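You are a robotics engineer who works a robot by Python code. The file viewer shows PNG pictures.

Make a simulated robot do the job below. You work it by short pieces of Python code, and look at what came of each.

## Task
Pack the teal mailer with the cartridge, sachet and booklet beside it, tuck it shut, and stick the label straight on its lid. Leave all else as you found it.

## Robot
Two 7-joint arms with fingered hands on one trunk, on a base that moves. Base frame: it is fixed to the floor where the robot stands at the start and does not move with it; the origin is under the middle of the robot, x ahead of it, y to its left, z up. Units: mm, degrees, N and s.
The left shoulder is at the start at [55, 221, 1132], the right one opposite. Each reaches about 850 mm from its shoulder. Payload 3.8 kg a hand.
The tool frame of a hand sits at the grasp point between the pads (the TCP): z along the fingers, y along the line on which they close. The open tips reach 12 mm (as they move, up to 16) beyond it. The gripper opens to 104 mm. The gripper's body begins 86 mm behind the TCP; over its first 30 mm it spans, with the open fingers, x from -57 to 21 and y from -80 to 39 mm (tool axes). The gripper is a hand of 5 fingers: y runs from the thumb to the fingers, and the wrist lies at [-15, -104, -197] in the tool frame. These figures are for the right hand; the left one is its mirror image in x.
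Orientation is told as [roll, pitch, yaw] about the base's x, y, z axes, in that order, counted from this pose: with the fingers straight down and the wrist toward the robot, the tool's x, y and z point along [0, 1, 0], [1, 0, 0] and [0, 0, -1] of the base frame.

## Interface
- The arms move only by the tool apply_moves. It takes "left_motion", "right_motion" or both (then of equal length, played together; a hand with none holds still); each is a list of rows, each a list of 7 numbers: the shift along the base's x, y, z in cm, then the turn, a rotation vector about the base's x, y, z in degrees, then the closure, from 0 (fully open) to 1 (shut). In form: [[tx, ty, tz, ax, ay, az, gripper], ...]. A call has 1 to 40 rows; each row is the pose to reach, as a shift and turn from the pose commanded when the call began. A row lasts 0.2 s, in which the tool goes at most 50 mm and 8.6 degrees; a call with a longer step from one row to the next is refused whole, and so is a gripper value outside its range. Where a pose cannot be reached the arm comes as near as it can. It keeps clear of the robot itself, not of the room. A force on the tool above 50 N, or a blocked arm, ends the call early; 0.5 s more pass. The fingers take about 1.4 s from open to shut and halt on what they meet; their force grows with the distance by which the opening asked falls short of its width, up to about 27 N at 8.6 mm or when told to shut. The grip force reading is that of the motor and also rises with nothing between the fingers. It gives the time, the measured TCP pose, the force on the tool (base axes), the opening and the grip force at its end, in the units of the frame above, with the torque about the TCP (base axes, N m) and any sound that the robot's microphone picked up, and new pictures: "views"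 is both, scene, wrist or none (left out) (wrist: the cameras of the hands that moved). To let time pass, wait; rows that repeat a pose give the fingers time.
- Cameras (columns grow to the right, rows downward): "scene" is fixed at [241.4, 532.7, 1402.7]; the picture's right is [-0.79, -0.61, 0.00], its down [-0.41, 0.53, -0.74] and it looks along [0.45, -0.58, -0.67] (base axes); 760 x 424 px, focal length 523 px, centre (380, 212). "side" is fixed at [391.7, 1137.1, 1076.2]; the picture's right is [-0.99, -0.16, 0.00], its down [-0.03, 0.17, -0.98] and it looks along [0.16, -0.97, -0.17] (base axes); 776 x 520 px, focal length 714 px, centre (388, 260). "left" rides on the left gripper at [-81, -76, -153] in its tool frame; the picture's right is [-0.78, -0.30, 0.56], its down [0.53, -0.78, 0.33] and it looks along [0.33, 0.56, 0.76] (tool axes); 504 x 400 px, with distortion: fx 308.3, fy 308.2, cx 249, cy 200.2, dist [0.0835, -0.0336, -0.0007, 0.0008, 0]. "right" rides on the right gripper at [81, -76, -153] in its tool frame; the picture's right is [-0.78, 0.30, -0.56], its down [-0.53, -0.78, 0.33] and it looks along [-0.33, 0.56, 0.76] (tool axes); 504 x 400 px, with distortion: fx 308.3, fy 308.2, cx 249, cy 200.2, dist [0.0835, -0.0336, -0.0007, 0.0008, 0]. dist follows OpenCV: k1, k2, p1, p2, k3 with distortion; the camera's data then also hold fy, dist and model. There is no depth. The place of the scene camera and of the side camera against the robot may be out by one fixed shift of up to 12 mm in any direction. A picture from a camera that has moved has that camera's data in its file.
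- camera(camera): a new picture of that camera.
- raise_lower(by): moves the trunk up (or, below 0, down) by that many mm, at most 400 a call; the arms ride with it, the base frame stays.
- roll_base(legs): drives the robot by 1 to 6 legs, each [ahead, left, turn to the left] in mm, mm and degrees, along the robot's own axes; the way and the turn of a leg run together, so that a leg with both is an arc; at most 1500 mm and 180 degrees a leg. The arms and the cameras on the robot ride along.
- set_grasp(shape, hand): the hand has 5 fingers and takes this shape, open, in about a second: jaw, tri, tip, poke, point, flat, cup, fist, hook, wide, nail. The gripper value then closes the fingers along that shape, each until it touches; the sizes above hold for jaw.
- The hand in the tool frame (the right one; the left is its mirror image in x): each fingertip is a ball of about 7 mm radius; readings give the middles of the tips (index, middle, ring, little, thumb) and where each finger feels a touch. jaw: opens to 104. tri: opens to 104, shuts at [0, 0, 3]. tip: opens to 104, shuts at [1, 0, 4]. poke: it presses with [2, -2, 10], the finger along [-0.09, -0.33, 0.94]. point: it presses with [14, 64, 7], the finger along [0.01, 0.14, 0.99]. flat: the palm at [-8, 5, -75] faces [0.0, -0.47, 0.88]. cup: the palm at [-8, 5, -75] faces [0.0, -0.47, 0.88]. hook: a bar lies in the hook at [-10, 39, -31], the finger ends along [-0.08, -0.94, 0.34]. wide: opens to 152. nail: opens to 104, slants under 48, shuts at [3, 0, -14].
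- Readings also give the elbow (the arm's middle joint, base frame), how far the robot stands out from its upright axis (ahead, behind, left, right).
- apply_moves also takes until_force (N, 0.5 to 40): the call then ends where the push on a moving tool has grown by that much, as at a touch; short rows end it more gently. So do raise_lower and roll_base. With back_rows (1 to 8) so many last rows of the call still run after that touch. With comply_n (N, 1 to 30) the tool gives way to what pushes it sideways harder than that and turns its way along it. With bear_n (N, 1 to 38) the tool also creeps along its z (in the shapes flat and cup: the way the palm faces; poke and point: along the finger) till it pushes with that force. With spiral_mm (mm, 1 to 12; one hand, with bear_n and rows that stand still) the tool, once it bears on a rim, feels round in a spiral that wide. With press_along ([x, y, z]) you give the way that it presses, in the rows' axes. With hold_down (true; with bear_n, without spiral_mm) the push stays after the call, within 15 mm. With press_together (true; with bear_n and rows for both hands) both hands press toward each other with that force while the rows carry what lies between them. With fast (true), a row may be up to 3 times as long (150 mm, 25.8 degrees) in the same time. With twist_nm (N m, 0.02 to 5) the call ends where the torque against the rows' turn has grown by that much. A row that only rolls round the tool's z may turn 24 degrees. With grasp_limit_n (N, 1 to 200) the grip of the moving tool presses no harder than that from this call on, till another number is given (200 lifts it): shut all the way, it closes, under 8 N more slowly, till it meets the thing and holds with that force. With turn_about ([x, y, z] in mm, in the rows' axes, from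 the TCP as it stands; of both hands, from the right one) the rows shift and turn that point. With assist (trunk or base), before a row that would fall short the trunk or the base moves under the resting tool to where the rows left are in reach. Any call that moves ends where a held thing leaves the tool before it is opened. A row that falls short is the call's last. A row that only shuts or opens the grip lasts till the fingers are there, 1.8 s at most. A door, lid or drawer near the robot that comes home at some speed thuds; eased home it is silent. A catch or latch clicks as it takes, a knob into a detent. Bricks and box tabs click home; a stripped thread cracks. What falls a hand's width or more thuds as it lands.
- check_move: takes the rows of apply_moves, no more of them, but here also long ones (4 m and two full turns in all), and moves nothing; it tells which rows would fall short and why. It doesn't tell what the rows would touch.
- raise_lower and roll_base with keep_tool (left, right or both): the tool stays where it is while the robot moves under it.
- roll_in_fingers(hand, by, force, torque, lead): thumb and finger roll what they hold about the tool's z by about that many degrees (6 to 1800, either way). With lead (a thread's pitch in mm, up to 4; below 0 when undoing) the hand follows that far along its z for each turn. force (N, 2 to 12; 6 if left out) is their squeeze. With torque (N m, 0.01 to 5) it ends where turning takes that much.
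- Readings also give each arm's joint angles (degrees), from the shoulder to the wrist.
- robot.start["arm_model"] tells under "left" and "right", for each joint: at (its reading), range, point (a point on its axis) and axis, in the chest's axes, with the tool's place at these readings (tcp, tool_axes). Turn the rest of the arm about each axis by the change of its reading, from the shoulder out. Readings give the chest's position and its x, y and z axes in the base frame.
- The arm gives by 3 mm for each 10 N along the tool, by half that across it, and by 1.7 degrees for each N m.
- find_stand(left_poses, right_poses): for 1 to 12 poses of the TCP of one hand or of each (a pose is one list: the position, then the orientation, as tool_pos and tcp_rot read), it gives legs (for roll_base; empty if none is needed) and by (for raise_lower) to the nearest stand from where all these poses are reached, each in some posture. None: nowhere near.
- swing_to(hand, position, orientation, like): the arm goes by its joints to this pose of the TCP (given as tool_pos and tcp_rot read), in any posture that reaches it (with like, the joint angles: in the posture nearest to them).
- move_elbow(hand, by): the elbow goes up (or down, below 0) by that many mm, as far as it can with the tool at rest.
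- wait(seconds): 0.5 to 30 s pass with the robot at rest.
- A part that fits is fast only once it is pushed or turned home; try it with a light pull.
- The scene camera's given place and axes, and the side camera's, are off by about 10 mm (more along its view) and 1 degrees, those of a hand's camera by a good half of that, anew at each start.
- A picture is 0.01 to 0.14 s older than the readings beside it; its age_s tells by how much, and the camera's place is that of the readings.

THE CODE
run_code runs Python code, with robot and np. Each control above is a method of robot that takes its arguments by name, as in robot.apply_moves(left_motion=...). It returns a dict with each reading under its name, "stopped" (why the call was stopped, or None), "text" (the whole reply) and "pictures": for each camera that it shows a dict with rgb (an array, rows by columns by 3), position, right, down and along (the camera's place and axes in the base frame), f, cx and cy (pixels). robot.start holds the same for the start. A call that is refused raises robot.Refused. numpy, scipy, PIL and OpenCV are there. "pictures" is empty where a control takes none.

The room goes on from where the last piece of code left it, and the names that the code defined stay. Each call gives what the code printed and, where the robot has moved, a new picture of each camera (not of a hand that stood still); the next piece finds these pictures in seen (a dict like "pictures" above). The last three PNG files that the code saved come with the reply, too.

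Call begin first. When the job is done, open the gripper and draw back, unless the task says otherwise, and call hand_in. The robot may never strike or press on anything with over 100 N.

Request:
begin()

```text
The code runs in /workdir/runs/start0.
time: 0.0
left_tool_pos: [411.4, 131.4, 915.3]
left_tcp_rot: [0.0, 0.0, 0.1]
left_wrist_force: [0.3, -0.2, -0.3]
left_torque: [0.03, 0.01, 0.03]
left_opening: 103.7
left_grip_force: 0.0
left_shape: jaw
left_fingertips: [[-5.5, 58.0, 2.3], [11.7, 58.9, 3.3], [27.6, 59.9, -0.3], [43.0, 57.2, -18.3], [-0.4, -59.6, 1.9]]
left_joint angles: [20.6, 10.7, -19.9, 141.4, 0.7, -114.0, 22.7]
left_elbow: [140.8, 266.2, 854.3]
right_tool_pos: [453.5, -158.5, 929.6]
right_tcp_rot: [0.0, 0.0, 0.0]
right_wrist_force: [-0.3, 0.1, 0.7]
right_torque: [-0.01, 0.03, 0.0]
right_opening: 103.7
right_grip_force: 0.0
right_shape: jaw
right_fingertips: [[6.6, 58.1, 2.5], [-11.1, 58.1, 3.9], [-28.3, 59.5, -0.2], [-43.5, 57.1, -18.8], [-0.5, -59.2, 2.6]]
right_joint angles: [26.6, 9.4, -12.5, 134.1, 4.8, -113.0, 16.9]
right_elbow: [169.0, -261.2, 866.5]
trunk travel left (down, up): [-211.0, 245.0]
robot x, y, heading: [-1.3, 1.2, -0.0]
stands out: [530.0, 316.0, 330.0, 319.0]
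chest position: [16.0, 0.4, 1137.4]
chest axes: [[0.9875, 0.0, -0.1575], [0.0, 1.0, 0.0], [0.1575, 0.0, 0.9875]]
at 0 s; pictures: scene, right, left, side
```

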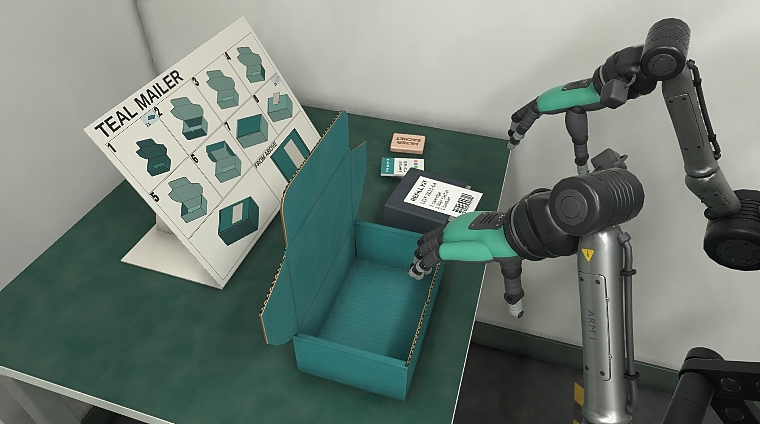

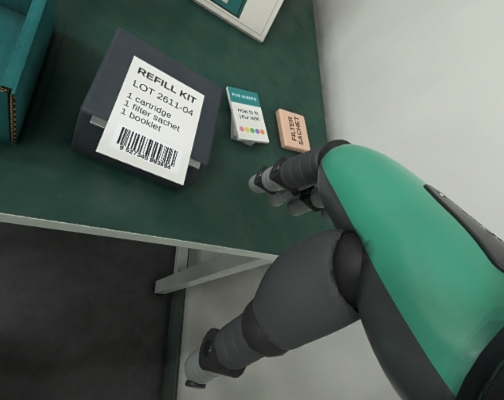

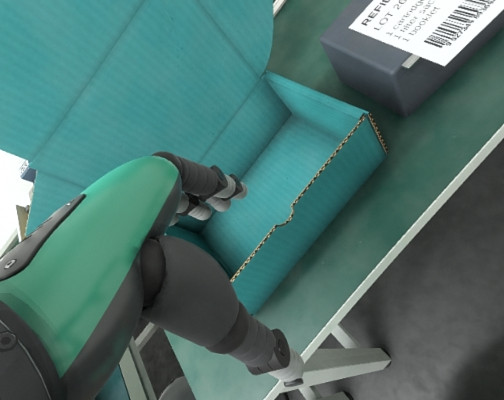

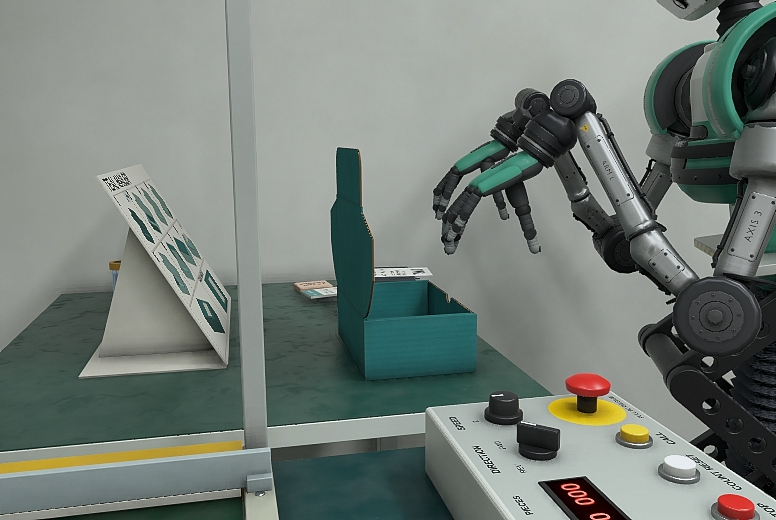

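```python
from PIL import Image
import cv2, json
print(robot.start.keys())
P=robot.start['pictures']
for k,v in P.items():
    print(k,{a:(b if a!='rgb' else b.shape) for a,b in v.items()})
def crop(p,box,s,name):
    im=Image.fromarray(p['rgb'] if isinstance(p,dict) else p).crop(box)
    im=im.resize((int(im.width*s),int(im.height*s)),Image.BICUBIC); im.save(name)
crop(P['scene'],(70,0,340,300),4,'a.png')
crop(P['scene'],(240,90,540,420),3.5,'b.png')
crop(P['side'],(260,130,560,400),4,'c.png')
print(robot.start['arm_model'])
```

```text
dict_keys(['stopped', 'text', 'time', 'left_tool_pos', 'left_tcp_rot', 'left_wrist_force', 'left_torque', 'left_opening', 'left_grip_force', 'left_shape', 'left_fingertips', 'left_joint angles', 'left_elbow', 'right_tool_pos', 'right_tcp_rot', 'right_wrist_force', 'right_torque', 'right_opening', 'right_grip_force', 'right_shape', 'right_fingertips', 'right_joint angles', 'right_elbow', 'trunk travel left (down, up)', 'robot x, y, heading', 'stands out', 'chest position', 'chest axes', 'pictures', 'arm_model'])
scene {'position': array([ 241.4,  532.7, 1402.7]), 'right': array([-0.7923, -0.6101,  0.    ]), 'down': array([-0.4116,  0.5345, -0.7382]), 'along': array([ 0.4503, -0.5849, -0.6746]), 'f': 523.3, 'cx': 380.0, 'cy': 212.0, 'age_s': 0.094, 'rgb': (424, 760, 3)}
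right {'position': array([ 377.1,  -77.4, 1080.2]), 'right': array([ 0.2955, -0.7763,  0.5568]), 'down': array([-0.7777, -0.5339, -0.3318]), 'along': array([ 0.5548, -0.335 , -0.7615]), 'f': 308.3, 'cx': 249.0, 'cy': 200.2, 'fy': 308.2, 'dist': array([ 0.0835, -0.0336, -0.0007,  0.0008,  0.    ]), 'model': 'radial', 'age_s': 0.098, 'rgb': (400, 504, 3)}
left {'position': array([ 332.9,   47. , 1068.9]), 'right': array([-0.2949, -0.7768, -0.5564]), 'down': array([-0.777 ,  0.5339, -0.3336]), 'along': array([ 0.5563,  0.3339, -0.761 ]), 'f': 308.3, 'cx': 249.0, 'cy': 200.2, 'fy': 308.2, 'dist': array([ 0.0835, -0.0336, -0.0007,  0.0008,  0.    ]), 'model': 'radial', 'age_s': 0.103, 'rgb': (400, 504, 3)}
side {'position': array([ 391.7, 1137.1, 1076.2]), 'right': array([-0.9874, -0.1582,  0.    ]), 'down': array([-0.0276,  0.1719, -0.9847]), 'along': array([ 0.1558, -0.9723, -0.1741]), 'f': 714.3, 'cx': 388.0, 'cy': 260.0, 'age_s': 0.104, 'rgb': (520, 776, 3)}
{'left': {'at': [20.58, 10.67, -19.87, 141.43, 0.69, -113.96, 22.72], 'range': [[-66.0, 170.0], [-23.0, 147.0], [-147.0, 147.0], [2.0, 144.0], [-164.0, 164.0], [-115.0, 115.0], [-172.0, 172.0]], 'point': [[39.7, 152.1, 0.2], [39.7, 221.1, 0.2], [70.0, 237.3, -80.4], [167.3, 265.3, -260.4], [225.3, 223.9, -177.8], [290.5, 145.2, 20.4], [330.1, 145.2, -17.7]], 'axis': [[0.0, -1.0, 0.0], [0.9361, 0.0, 0.3517], [-0.3456, -0.1851, 0.9199], [-0.2569, -0.9242, -0.2825], [-0.2925, 0.353, -0.8887], [-0.268, -0.9224, -0.2782], [-0.7201, 0.0, 0.6938]], 'slides': [False, False, False, False, False, False, False], 'tcp': [424.7, 130.2, -157.9], 'tool_axes': [[0.0, 1.0, 0.0], [0.9875, 0.0, 0.1575], [0.1575, 0.0, -0.9875]]}, 'right': {'at': [26.61, 9.37, -12.54, 134.08, 4.83, -112.98, 16.86], 'range': [[-66.0, 170.0], [-23.0, 147.0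], [-147.0, 147.0], [2.0, 144.0], [-164.0, 164.0], [-115.0, 115.0], [-172.0, 172.0]], 'point': [[39.7, -152.1, 0.2], [39.7, -221.1, 0.2], [78.5, -235.4, -77.0], [195.1, -262.3, -245.3], [257.5, -233.3, -160.7], [331.2, -173.7, 41.2], [370.8, -173.8, 3.0]], 'axis': [[0.0, -1.0, 0.0], [-0.894, 0.0, -0.4481], [0.4422, -0.1627, -0.882], [0.1229, -0.9631, 0.2393], [0.3306, 0.2671, 0.9052], [0.2012, -0.957, 0.2089], [0.7199, -0.0002, -0.6941]], 'slides': [False, False, False, False, False, False, False], 'tcp': [465.4, -158.8, -137.2], 'tool_axes': [[0.0002, 1.0, -0.0001], [0.9876, -0.0002, 0.1572], [0.1572, -0.0001, -0.9876]]}}
at 0 s; pictures: a.png, b.png, c.png
```

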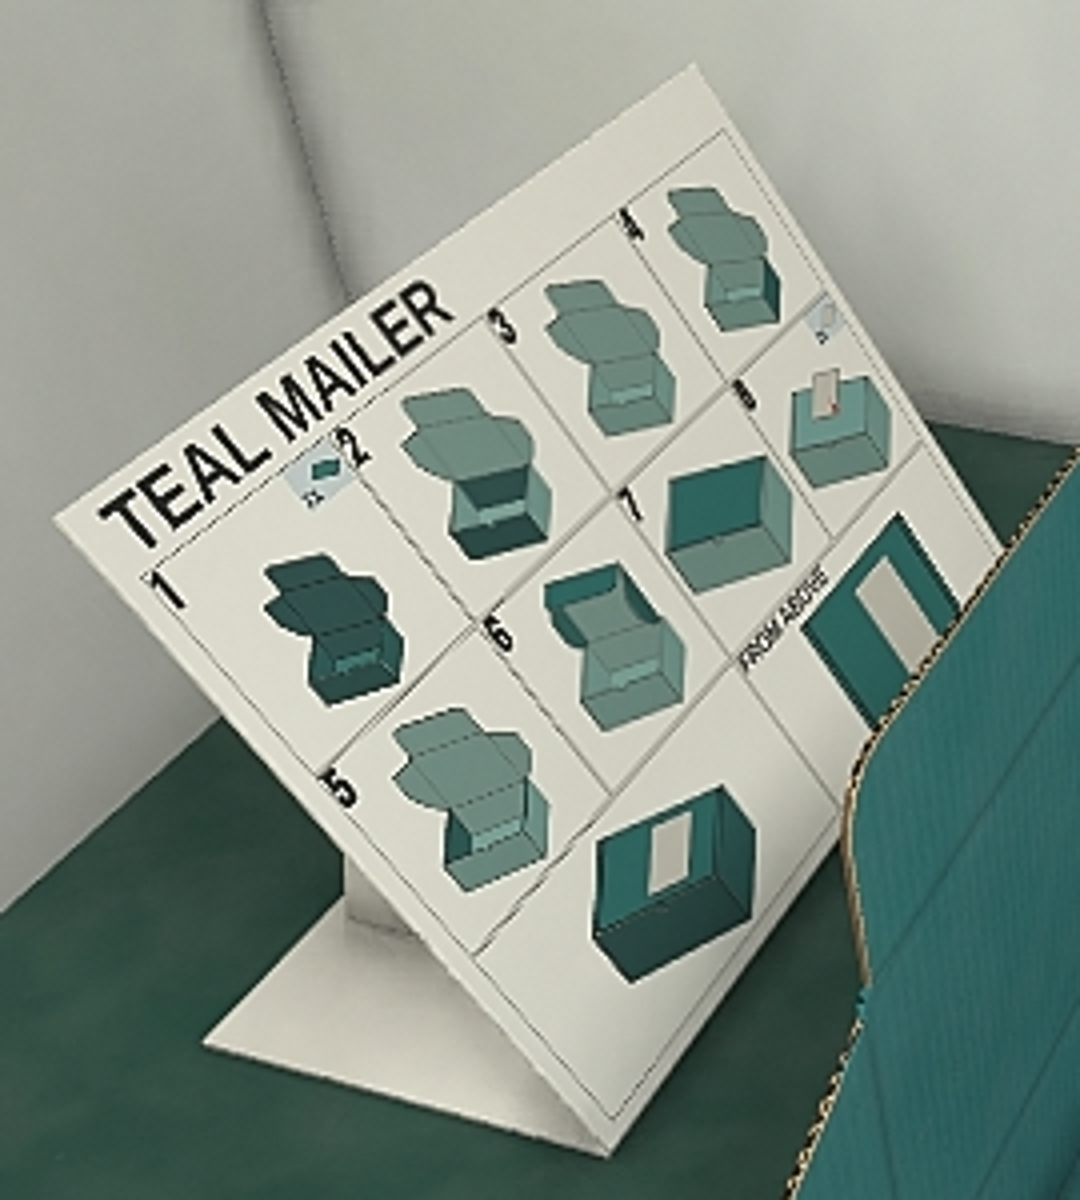

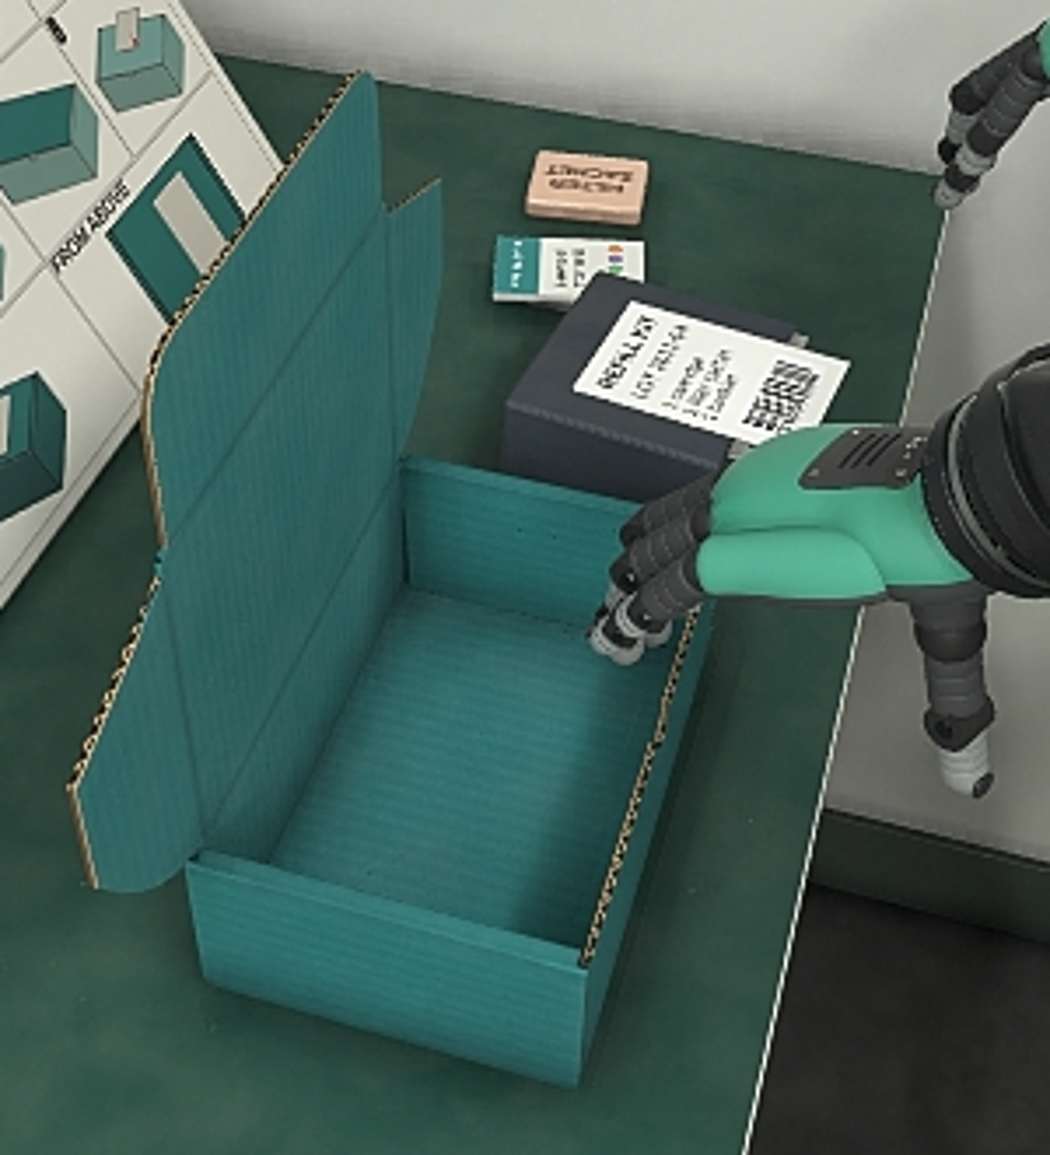

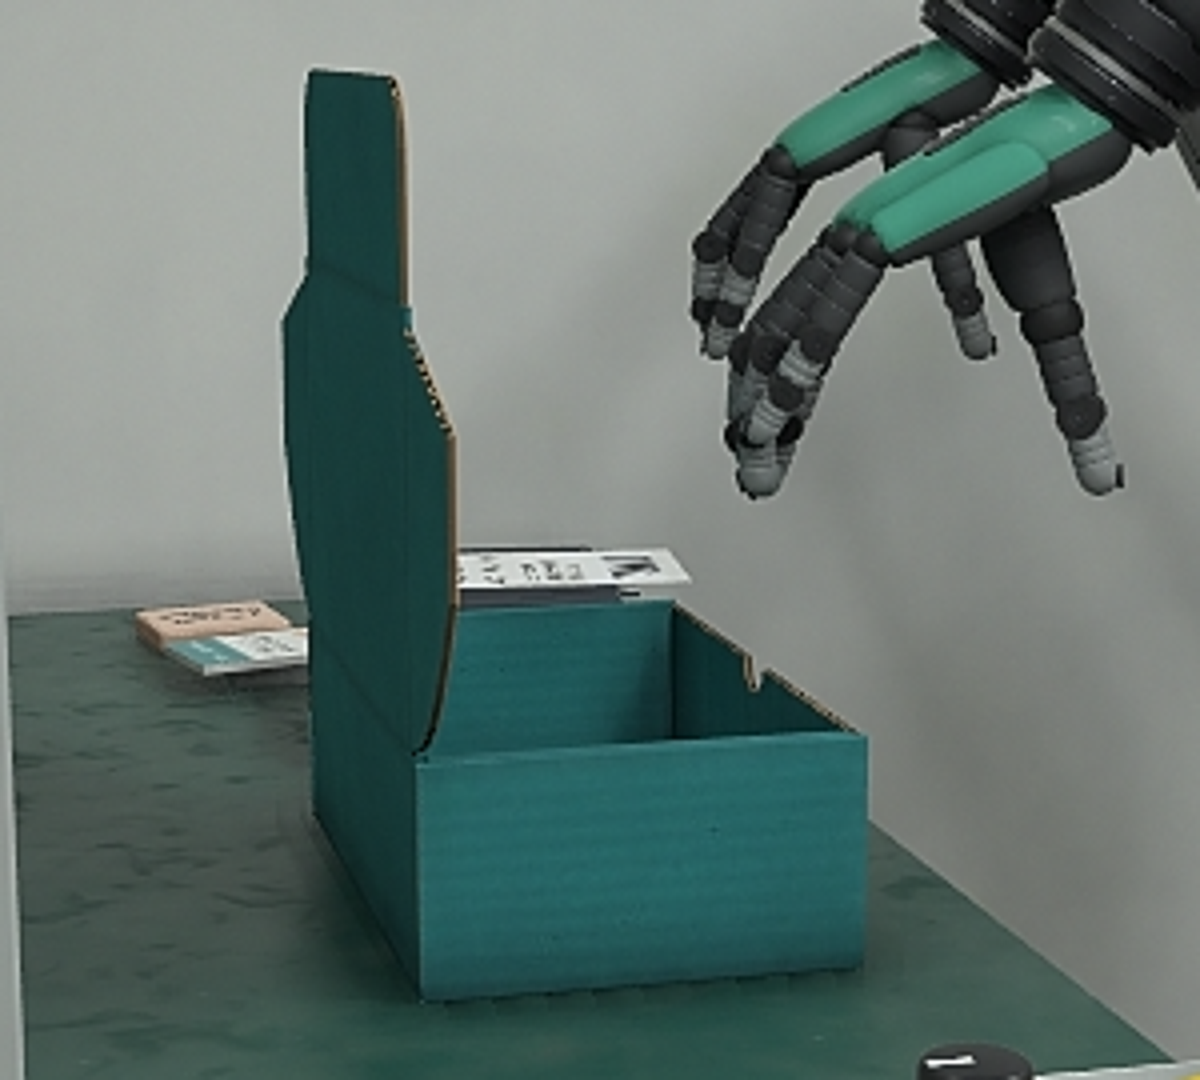

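```python
from scipy.spatial.transform import Rotation as Rot
R0=np.array([[0,1,0],[1,0,0],[0,0,-1.]]).T
def Rof(rpy): return Rot.from_euler('xyz',rpy,degrees=True).as_matrix()@R0
def rpyof(R): return Rot.from_matrix(R@R0.T).as_euler('xyz',degrees=True)
def ray(p,uv):
    u,v=uv
    if 'dist' in p:
        K=np.array([[p['f'],0,p['cx']],[0,p['fy'],p['cy']],[0,0,1]])
        x,y=cv2.undistortPoints(np.array([[[u,v]]],float),K,np.array(p['dist']))[0,0]
    else: x,y=(u-p['cx'])/p['f'],(v-p['cy'])/p['f']
    d=np.array(p['along'])+x*np.array(p['right'])+y*np.array(p['down'])
    return np.array(p['position'],float),d/np.linalg.norm(d)
def proj(p,X):
    X=np.atleast_2d(np.array(X,float))-p['position']
    c=np.stack([X@p['right'],X@p['down'],X@p['along']],1)
    x,y=c[:,0]/c[:,2],c[:,1]/c[:,2]
    if 'dist' in p:
        k1,k2,p1,p2,k3=p['dist']; r2=x*x+y*y; s=1+k1*r2+k2*r2*r2+k3*r2**3
        x,y=x*s+2*p1*x*y+p2*(r2+2*x*x), y*s+p1*(r2+2*y*y)+2*p2*x*y
    return np.stack([p['cx']+p['f']*x,p['cy']+p.get('fy',p['f'])*y],1)
def onz(p,uv,z):
    o,d=ray(p,uv); return o+d*(z-o[2])/d[2]
def tri(*obs):
    A=np.zeros((3,3));b=np.zeros(3);rs=[]
    for p,uv in obs:
        o,d=ray(p,uv);M=np.eye(3)-np.outer(d,d);A+=M;b+=M@o;rs.append((o,M))
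    X=np.linalg.solve(A,b)
    return X.round(1),[round(float(np.linalg.norm(M@(X-o))),1) for o,M in rs]
np.set_printoptions(suppress=True,precision=1,linewidth=150)
crop(P['right'],(40,0,340,240),4,'a.png')
crop(P['left'],(150,0,504,330),3.3,'b.png')
S,D,L,Rr=P['scene'],P['side'],P['left'],P['right']
def sb(x,y): return (240+x/3.5,90+y/3.5)
def sc(x,y): return (260+x/4,130+y/4)
print('front left top',tri((S,sb(585,967)),(D,sc(866,735))))
print('front left bot',tri((S,sb(578,1087)),(D,sc(862,966))))
print('back left top',tri((S,sb(188,860)),(D,sc(416,765))))
print('back left bot',tri((S,sb(205,978)),(D,sc(421,1001))))
print('front right top',tri((L,(368,112)),(D,sc(672,601)),(Rr,(11,90))))
print('back right top',tri((L,(267,72)),(S,sb(405,457))))
print('label corner',tri((Rr,(183,185)),(D,sc(668,549)),(S,sb(850,361))))
print('sachet',tri((Rr,(292,130)),(S,sb(590,180)),(D,sc(215,612))))
print('booklet',tri((Rr,(225,86)),(S,sb(493,293)),(D,sc(205,672))))
```

```text
front left top (array([419.8, 248.8, 850.8]), [0.4, 0.4])
front left bot (array([418.7, 251. , 774.8]), [1.1, 1.1])
back left top (array([556.3, 299.3, 849. ]), [0.5, 0.5])
back left bot (array([555.2, 302.2, 774.3]), [1.2, 1.2])
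front right top (array([506.9,  17.4, 844. ]), [3.5, 1.0, 3.9])
back right top (array([644.6,  73.2, 828.7]), [1.6, 1.6])
label corner (array([ 520.5, -113.3,  836.5]), [6.5, 4.7, 10.4])
sachet (array([ 758.9, -234. ,  774.5]), [4.7, 10.3, 6.5])
booklet (array([ 734.3, -109.3,  775.2]), [5.8, 8.2, 2.6])
at 0 s; pictures: a.png, b.png
```

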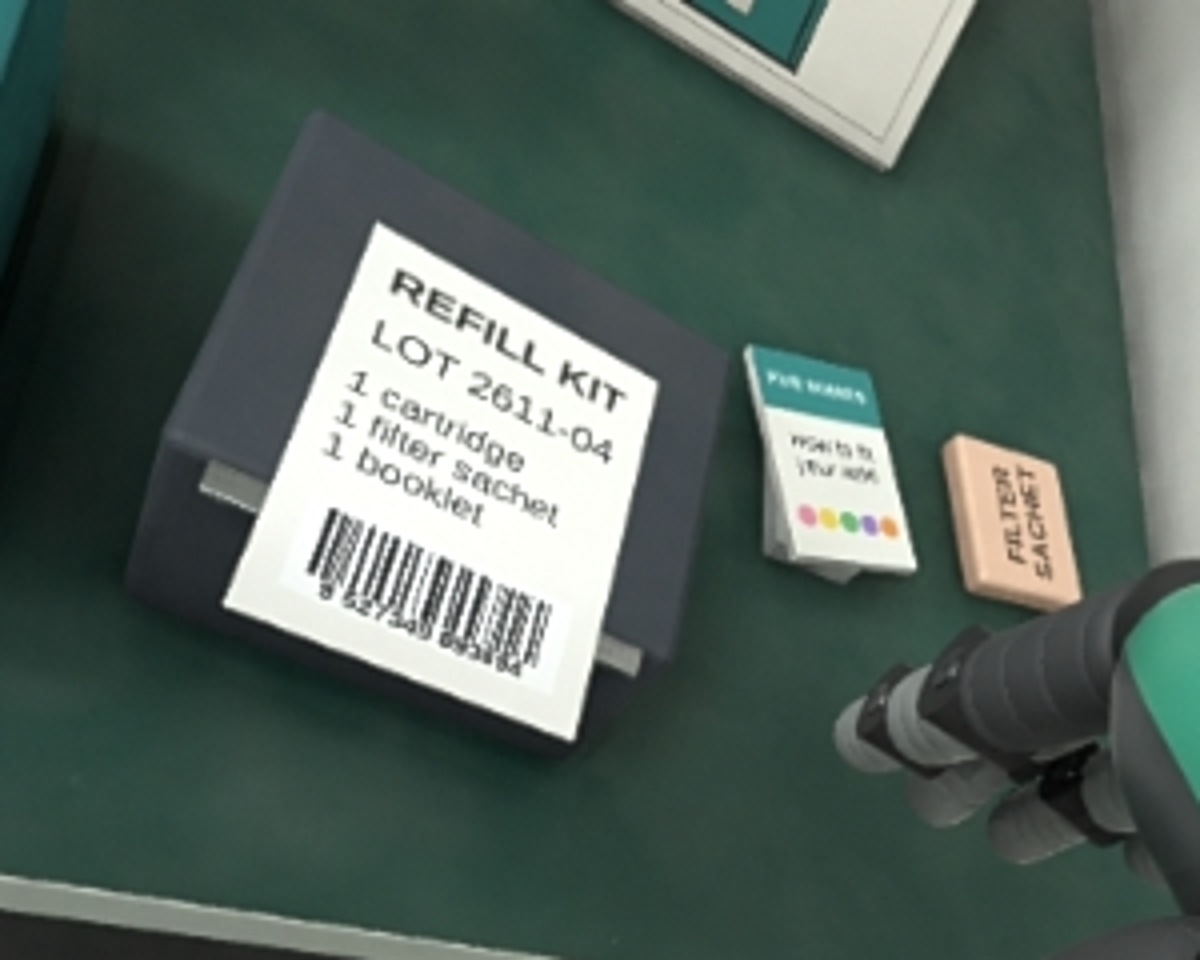

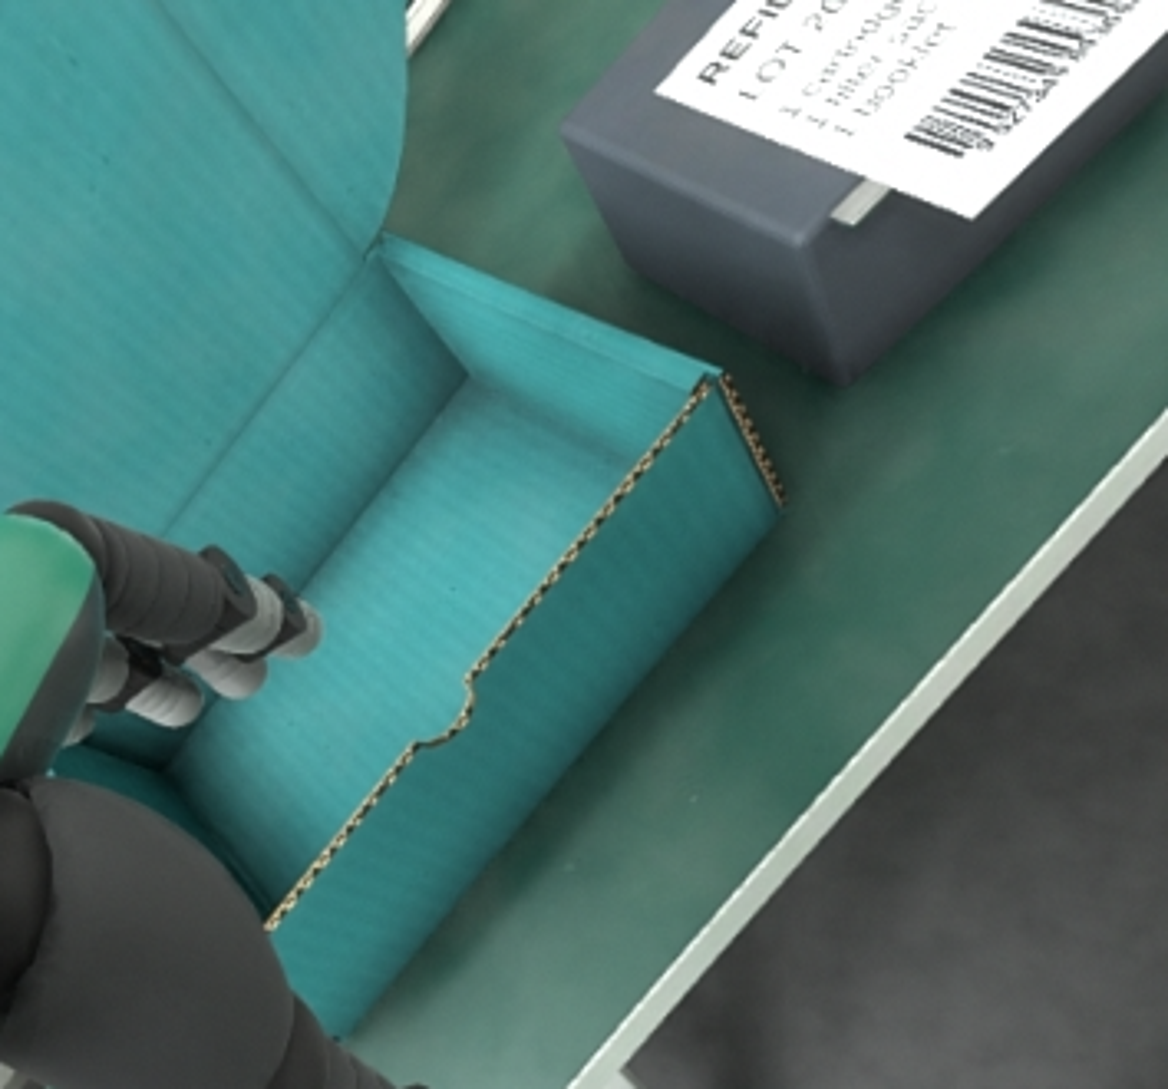

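```python
for z in (755,765):
    print(z)
    print('front edge L',[onz(L,(150+x/3.3,y/3.3),z).round() for x,y in [(1168,410),(568,1088)]])
    print('front edge R',[onz(Rr,(40+x/4,y/4),z).round() for x,y in [(0,876),(550,956)]])
    print('front edge S',[onz(S,uv,z).round() for uv in [(512,140),(452,423)]])
    print('right edge S',[onz(S,uv,z).round() for uv in [(512,140),(303,105)]])
    print('left edge S',[onz(S,uv,z).round() for uv in [(0,367),(160,423)]])
    print('right edge R',[onz(Rr,(40+x/4,y/4),z).round() for x,y in [(1090,0),(1145,560)]])
def sa(x,y): return (70+x/4,y/4)
print('card TL',tri((S,sa(54,518)),(D,(97,177))))
print('card TR',tri((S,sa(695,63)),(D,(141,164))))
print('card BL',tri((S,sa(608,1156)),(D,(227,367))))
print('card BR',onz(Rr,(40+890/4,168/4),760))
src=np.float32([sa(54,518),sa(695,63),(0,0),sa(608,1156)])
TL=tri((S,sa(54,518)),(D,(97,177)))[0];TR=tri((S,sa(695,63)),(D,(141,164)))[0];BL=tri((S,sa(608,1156)),(D,(227,367)))[0]
src[2]=proj(S,TR+BL-TL)[0]
H=cv2.getPerspectiveTransform(src,np.float32([[0,0],[1200,0],[1200,1000],[0,1000]]))
Image.fromarray(cv2.warpPerspective(S['rgb'],H,(1200,1000),flags=cv2.INTER_CUBIC)).save('a.png')
print(np.linalg.norm(TR-TL),np.linalg.norm(BL-TL))
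```

```text
755
front edge L [array([474., -67., 755.]), array([384., 161., 755.])]
front edge R [array([466., -36., 755.]), array([ 513., -155.,  755.])]
front edge S [array([ 588., -385.,  755.]), array([358., 231., 755.])]
right edge S [array([ 588., -385.,  755.]), array([1047., -215.,  755.])]
left edge S [array([897., 545., 755.]), array([653., 457., 755.])]
right edge R [array([1190., -191.,  755.]), array([ 830., -324.,  755.])]
765
front edge L [array([470., -63., 765.]), array([382., 157., 765.])]
front edge R [array([463., -38., 765.]), array([ 509., -153.,  765.])]
front edge S [array([ 583., -371.,  765.]), array([356., 235., 765.])]
right edge S [array([ 583., -371.,  765.]), array([1034., -203.,  765.])]
left edge S [array([887., 544., 765.]), array([646., 459., 765.])]
right edge R [array([1165., -187.,  765.]), array([ 816., -317.,  765.])]
card TL (array([ 891. ,  313.9, 1024.6]), [1.8, 1.8])
card TR (array([1034.4,  -76.4, 1018.8]), [4.8, 4.8])
card BL (array([747.2, 273.3, 771.6]), [0.8, 0.8])
card BR [ 914.9 -133.3  760. ]
415.85008115906385 293.82954242213276
at 0 s; pictures: a.png
```

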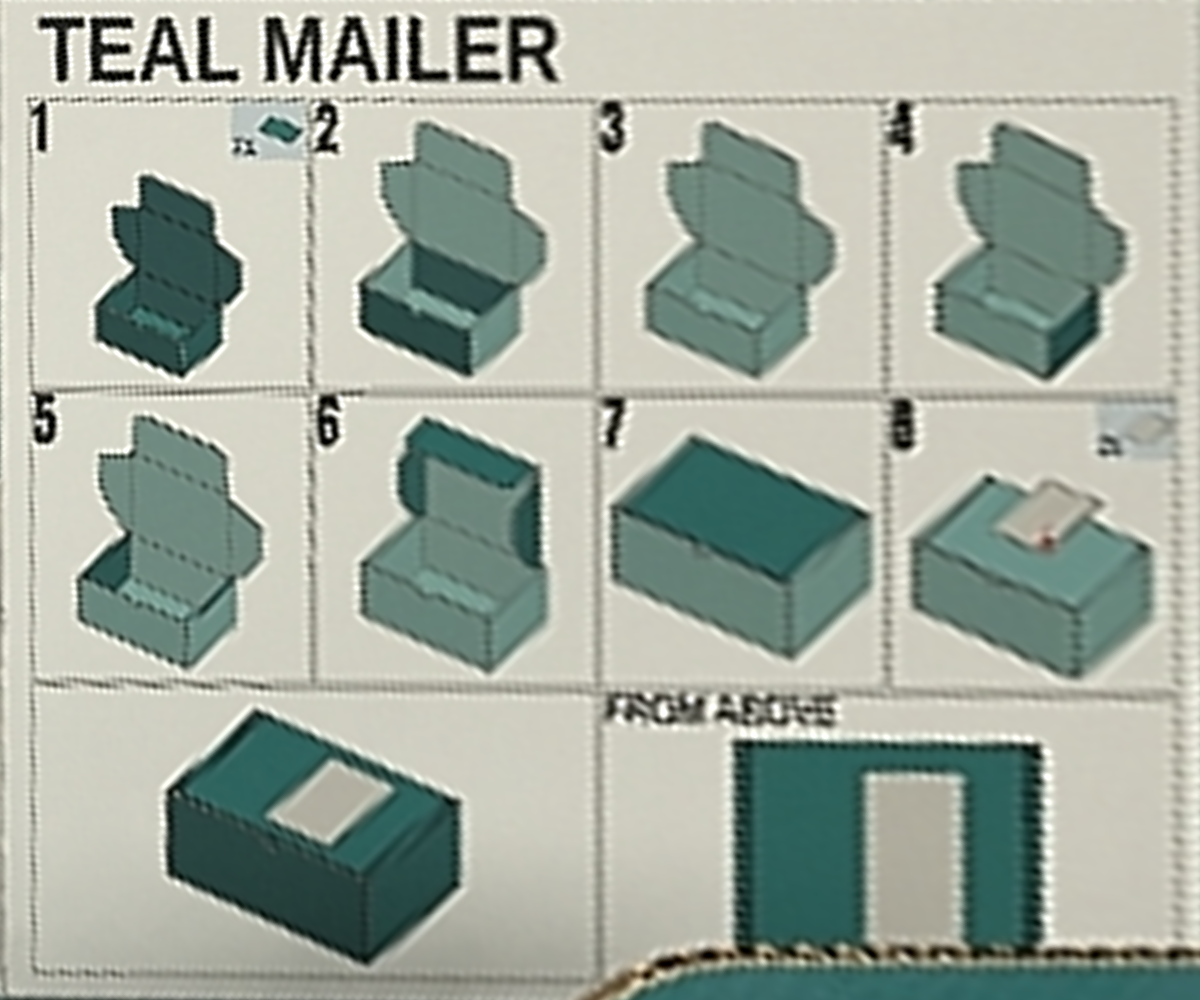

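```python
TH=20.5
Q=Rot.from_euler('z',TH,degrees=True).as_matrix()   # table frame -> base
def T2B(p): return Q@np.array(p,float)
def B2T(p): return (Q.T@np.array(p,float).T).T
st=dict(robot.start)
grip={'left':0.,'right':0.}
def upd(r):
    for k,v in r.items():
        if k not in('pictures',): st[k]=v
    return r
def pose(h):  # table frame
    return B2T(st[h+'_tool_pos']), Q.T@Rof(st[h+'_tcp_rot'])
def show(r=None,hs=('left','right')):
    if r is not None and r.get('stopped'): print('STOPPED:',r['stopped'])
    for h in hs:
        p,R=pose(h)
        print(h,'pos',p.round(1),'rpy',rpyof(R).round(1),'F',B2T(st[h+'_wrist_force']).round(1),'open',st[h+'_opening'],'gf',st[h+'_grip_force'],'q',np.round(st[h+'_joint angles']).astype(int).tolist())
    if r is not None:
        for k in r:
            if 'sound' in k or 'touch' in k or 'heard' in k: print(k,r[k])
def rows_for(h,way,n):
    # way: list of (pos,R,grip) in table frame, already sampled
    p0,Ra=pose(h); out=[]
    for p,R,g in way:
        d=T2B(np.array(p)-p0)/10; rv=Q@Rot.from_matrix(R@Ra.T).as_rotvec(degrees=True)
        out.append([*map(float,d),*map(float,rv),float(g)])
    return out
def lin(h,p,R=None,g=None,n=None,step=30,astep=6,frm=None):
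    p0,Ra=pose(h) if frm is None else frm
    if p is None: p=p0
    if R is None: R=Ra
    R=np.array(R,float)
    if R.shape==(3,): R=Rof(R)
    if g is None: g=grip[h]
    rv=Rot.from_matrix(R@Ra.T).as_rotvec(degrees=True); d=np.array(p,float)-p0
    if n is None: n=max(1,int(np.ceil(max(np.linalg.norm(d)/step,np.linalg.norm(rv)/astep))))
    return [(p0+d*(i+1)/n,Rot.from_rotvec(rv*(i+1)/n,degrees=True).as_matrix()@Ra,g) for i in range(n)]
def run(left=None,right=None,views='none',quiet=False,**kw):
    a={}
    n=max(len(left or []),len(right or []))
    for h,w in (('left',left),('right',right)):
        if w:
            w=list(w)+[w[-1]]*(n-len(w)); a[h+'_motion']=rows_for(h,w,n)
    r=upd(robot.apply_moves(views=views,**a,**kw))
    for h,w in (('left',left),('right',right)):
        if w: grip[h]=w[-1][2]
    if not quiet: show(r,[h for h,w in (('left',left),('right',right)) if w])
    return r
def go(h,p=None,R=None,g=None,n=None,step=30,astep=6,hold=0,**kw):
    w=lin(h,p,R,g,n,step,astep); w=w+[w[-1]]*hold
    return run(**{h:w},**kw)
def chk(h,p,R=None):
    w=lin(h,p,R,step=60,astep=15)
    r=robot.check_move(**{h+'_motion':rows_for(h,w,len(w))}); print(r['text']); return r
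def cam(n): return robot.camera(camera=n)['pictures'][n]
r=upd(robot.roll_base(legs=[[0,0,20.5]])); print(r['text']); show(r)
```

```text
time: 1.4
left_tool_pos: [338.4, 265.6, 915.0]
left_tcp_rot: [-0.1, 0.0, 20.5]
left_wrist_force: [-1.1, -0.1, -0.4]
left_torque: [0.01, 0.01, 0.0]
left_opening: 103.7
left_grip_force: 0.0
left_shape: jaw
left_fingertips: [[-5.5, 58.0, 2.3], [11.7, 58.9, 3.3], [27.6, 59.9, -0.3], [43.0, 57.2, -18.3], [-0.4, -59.6, 1.9]]
left_joint angles: [20.5, 10.7, -19.8, 141.5, 0.7, -113.9, 22.7]
left_elbow: [37.2, 297.3, 856.9]
right_tool_pos: [479.8, 11.1, 928.3]
right_tcp_rot: [0.0, 0.1, 20.6]
right_wrist_force: [0.1, -0.5, -0.3]
right_torque: [-0.02, -0.02, -0.02]
right_opening: 103.7
right_grip_force: 0.0
right_shape: jaw
right_fingertips: [[6.6, 58.1, 2.5], [-11.1, 58.1, 3.9], [-28.3, 59.5, -0.2], [-43.5, 57.1, -18.8], [-0.5, -59.2, 2.6]]
right_joint angles: [26.7, 9.4, -12.6, 134.0, 4.8, -113.0, 16.9]
right_elbow: [250.5, -186.0, 865.6]
trunk travel left (down, up): [-211.0, 245.0]
robot x, y, heading: [0.6, -2.7, 20.8]
stands out: [530.0, 356.0, 335.0, 350.0]
chest position: [14.1, 5.3, 1138.4]
chest axes: [[0.925, 0.3458, -0.1575], [-0.3502, 0.9367, -0.0004], [0.1474, 0.0555, 0.9875]]
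left pos [410.  130.3 915. ] rpy [-0.1  0.   0. ] F [-1.1  0.3 -0.4] open 103.7 gf 0.0 q [20, 11, -20, 142, 1, -114, 23]
right pos [ 453.3 -157.6  928.3] rpy [0.  0.1 0.1] F [-0.1 -0.5 -0.3] open 103.7 gf 0.0 q [27, 9, -13, 134, 5, -113, 17]
at 1 s; pictures: scene, right, left, side
```

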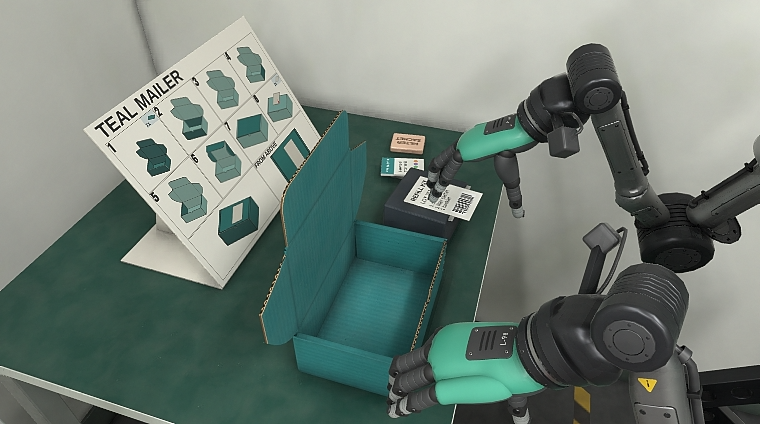

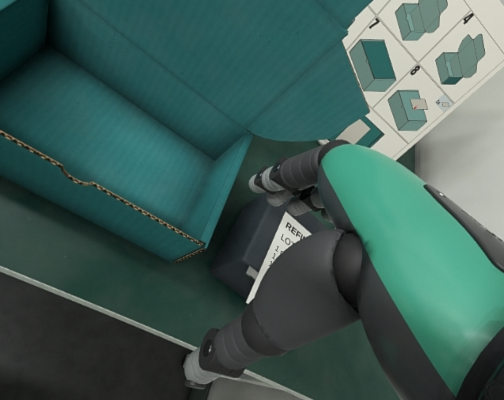

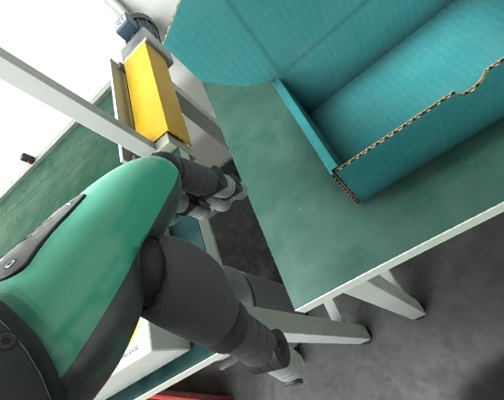

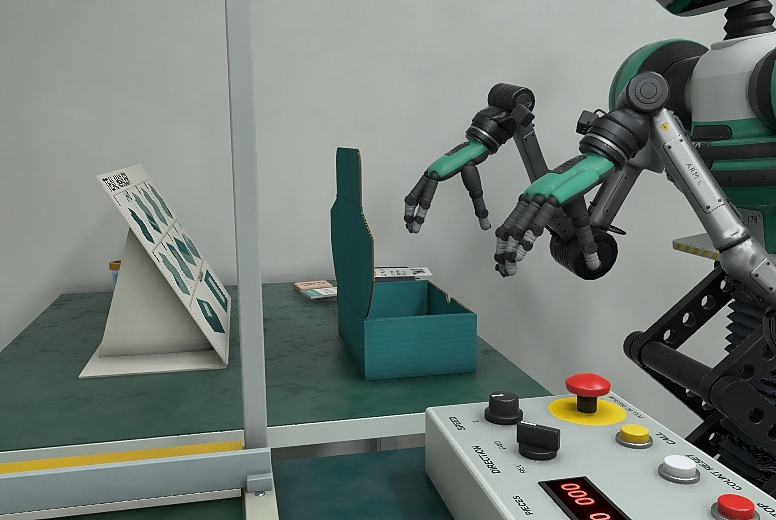

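```python
V={}
V['R0']=Rr;V['L0']=L;V['R1']=seen['right'];V['L1']=seen['left']
go('right',[500,-330,930],[0,0,0]); V['R2']=cam('right')
go('right',[570,-410,880],[0,0,0]); V['R3']=cam('right')
crop(V['R2'],(0,0,504,400),2,'a.png');crop(V['R3'],(0,0,504,400),2,'b.png')
```

```text
right pos [ 499.7 -329.3  930.9] rpy [ 0.   0.1 -0.1] F [-0.8 -0.1  0.2] open 103.7 gf 0.1 q [28, 22, 12, 120, 26, -104, 1]
right pos [ 571.2 -411.3  876.4] rpy [0.1 0.2 0.1] F [1.6 0.  0.9] open 103.9 gf 0.1 q [34, 26, 14, 95, 28, -89, -10]
at 5 s; pictures: scene, right, side, a.png, b.png
```

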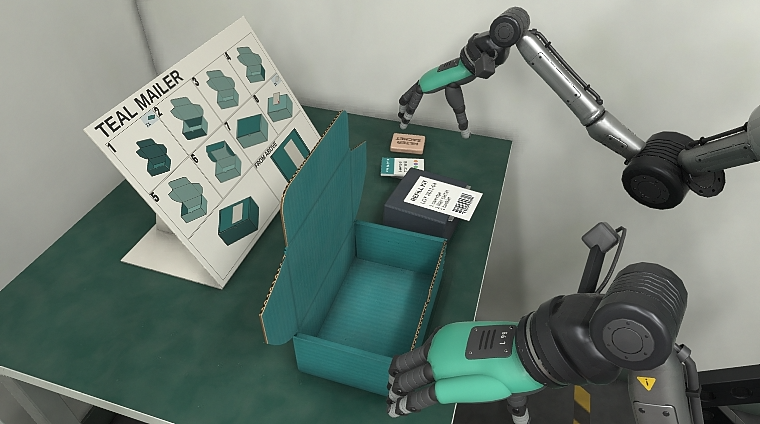

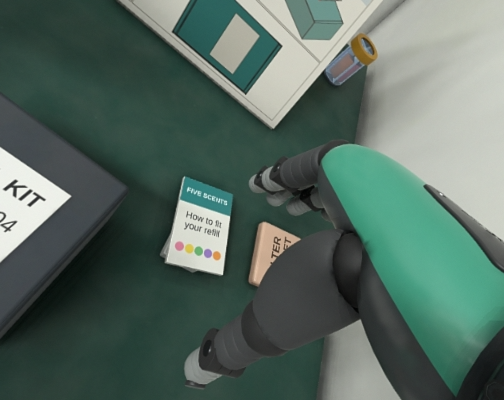

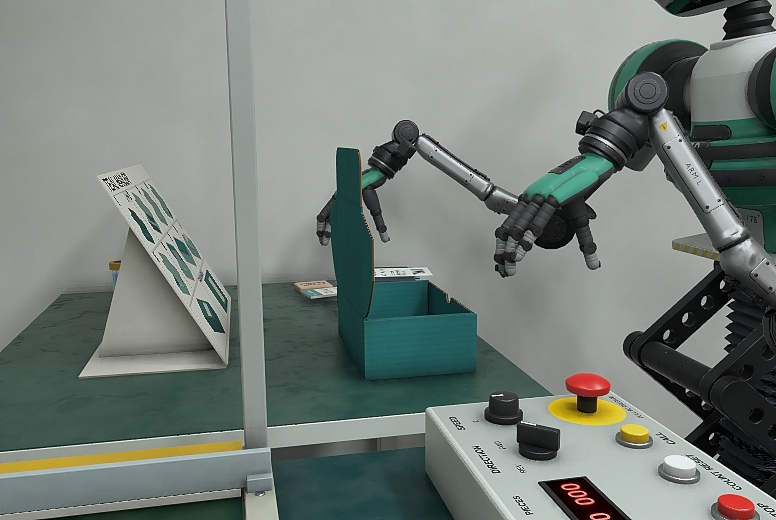

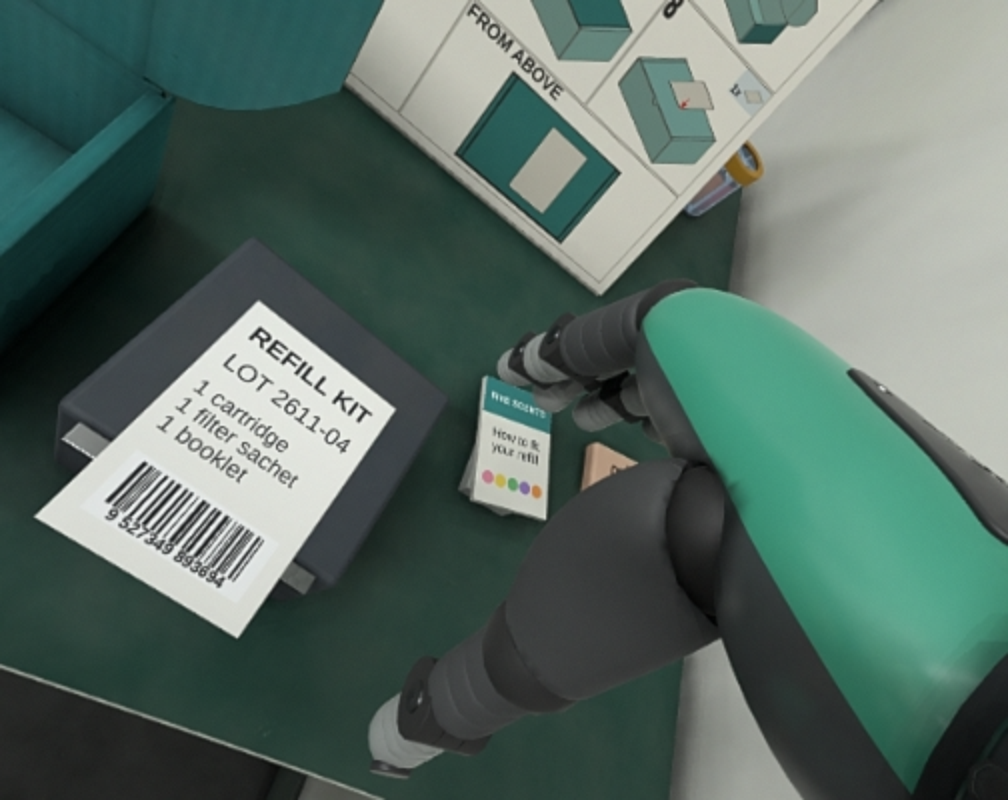

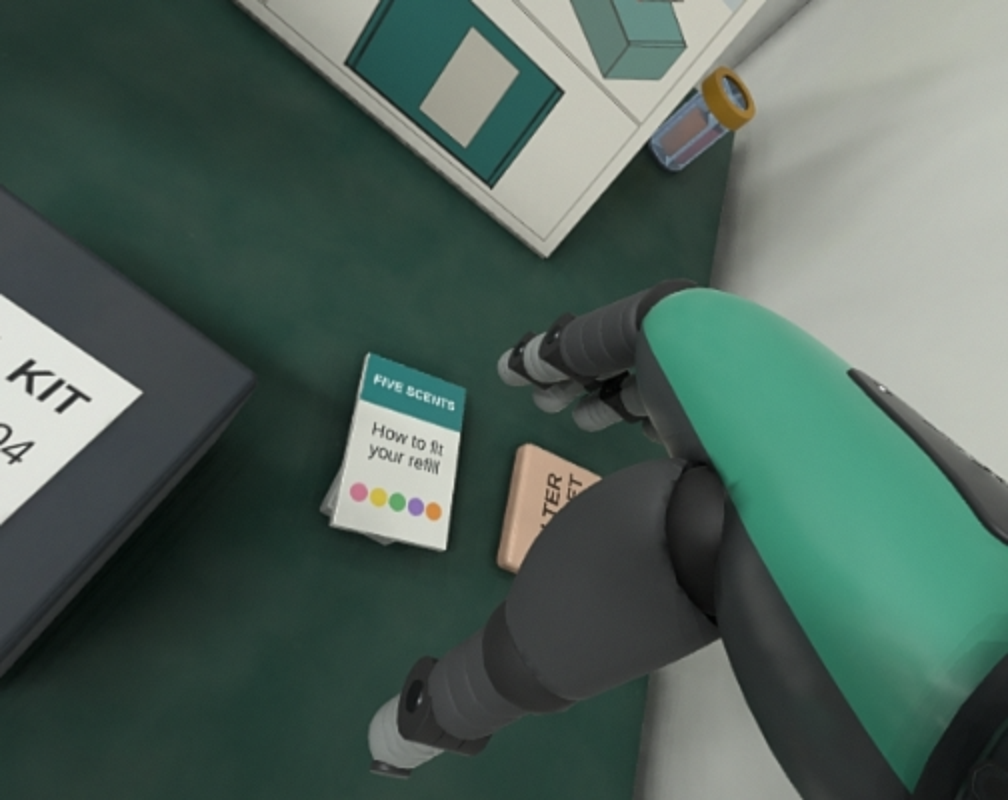

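```python
def triT(*obs):
    X,e=tri(*obs); return B2T(X).round(1),e
h2=lambda x,y:(x/2-.25,y/2-.25)
print('jar cap',triT((V['R3'],h2(735,95)),(V['R2'],h2(750,160)),(D,(117,262))))
print('card BR',triT((V['R3'],h2(546,257)),(V['R2'],h2(599,294)),(Rr,(40+890/4,168/4))))
for nm,a,b,c in [('bk TL',(368,353),(484,376),(747,346)),('bk BL',(331,523),(470,499),(792,562)),('bk BR',(446,549),(546,519),(917,571))]:
    print(nm,triT((V['R3'],h2(*a)),(V['R2'],h2(*b)),(Rr,(40+c[0]/4-.4,c[1]/4-.4))))
crop(V['R3'],(140,160,320,300),6,'a.png')
crop(V['R3'],(300,10,420,110),8,'b.png')
crop(D,(280,260,360,320),12,'c.png')
```

```text
jar cap (array([1011.2, -513. ,  831.9]), [1.3, 1.9, 0.8])
card BR (array([ 806.3, -441. ,  763.4]), [0.2, 1.9, 2.0])
bk TL (array([ 659.6, -368.5,  772.6]), [0.2, 0.7, 0.8])
bk BL (array([ 579.6, -391.9,  767.9]), [0.9, 0.7, 1.5])
bk BR (array([ 593.3, -444.8,  772. ]), [0.6, 0.7, 0.9])
at 5 s; pictures: a.png, b.png, c.png
```

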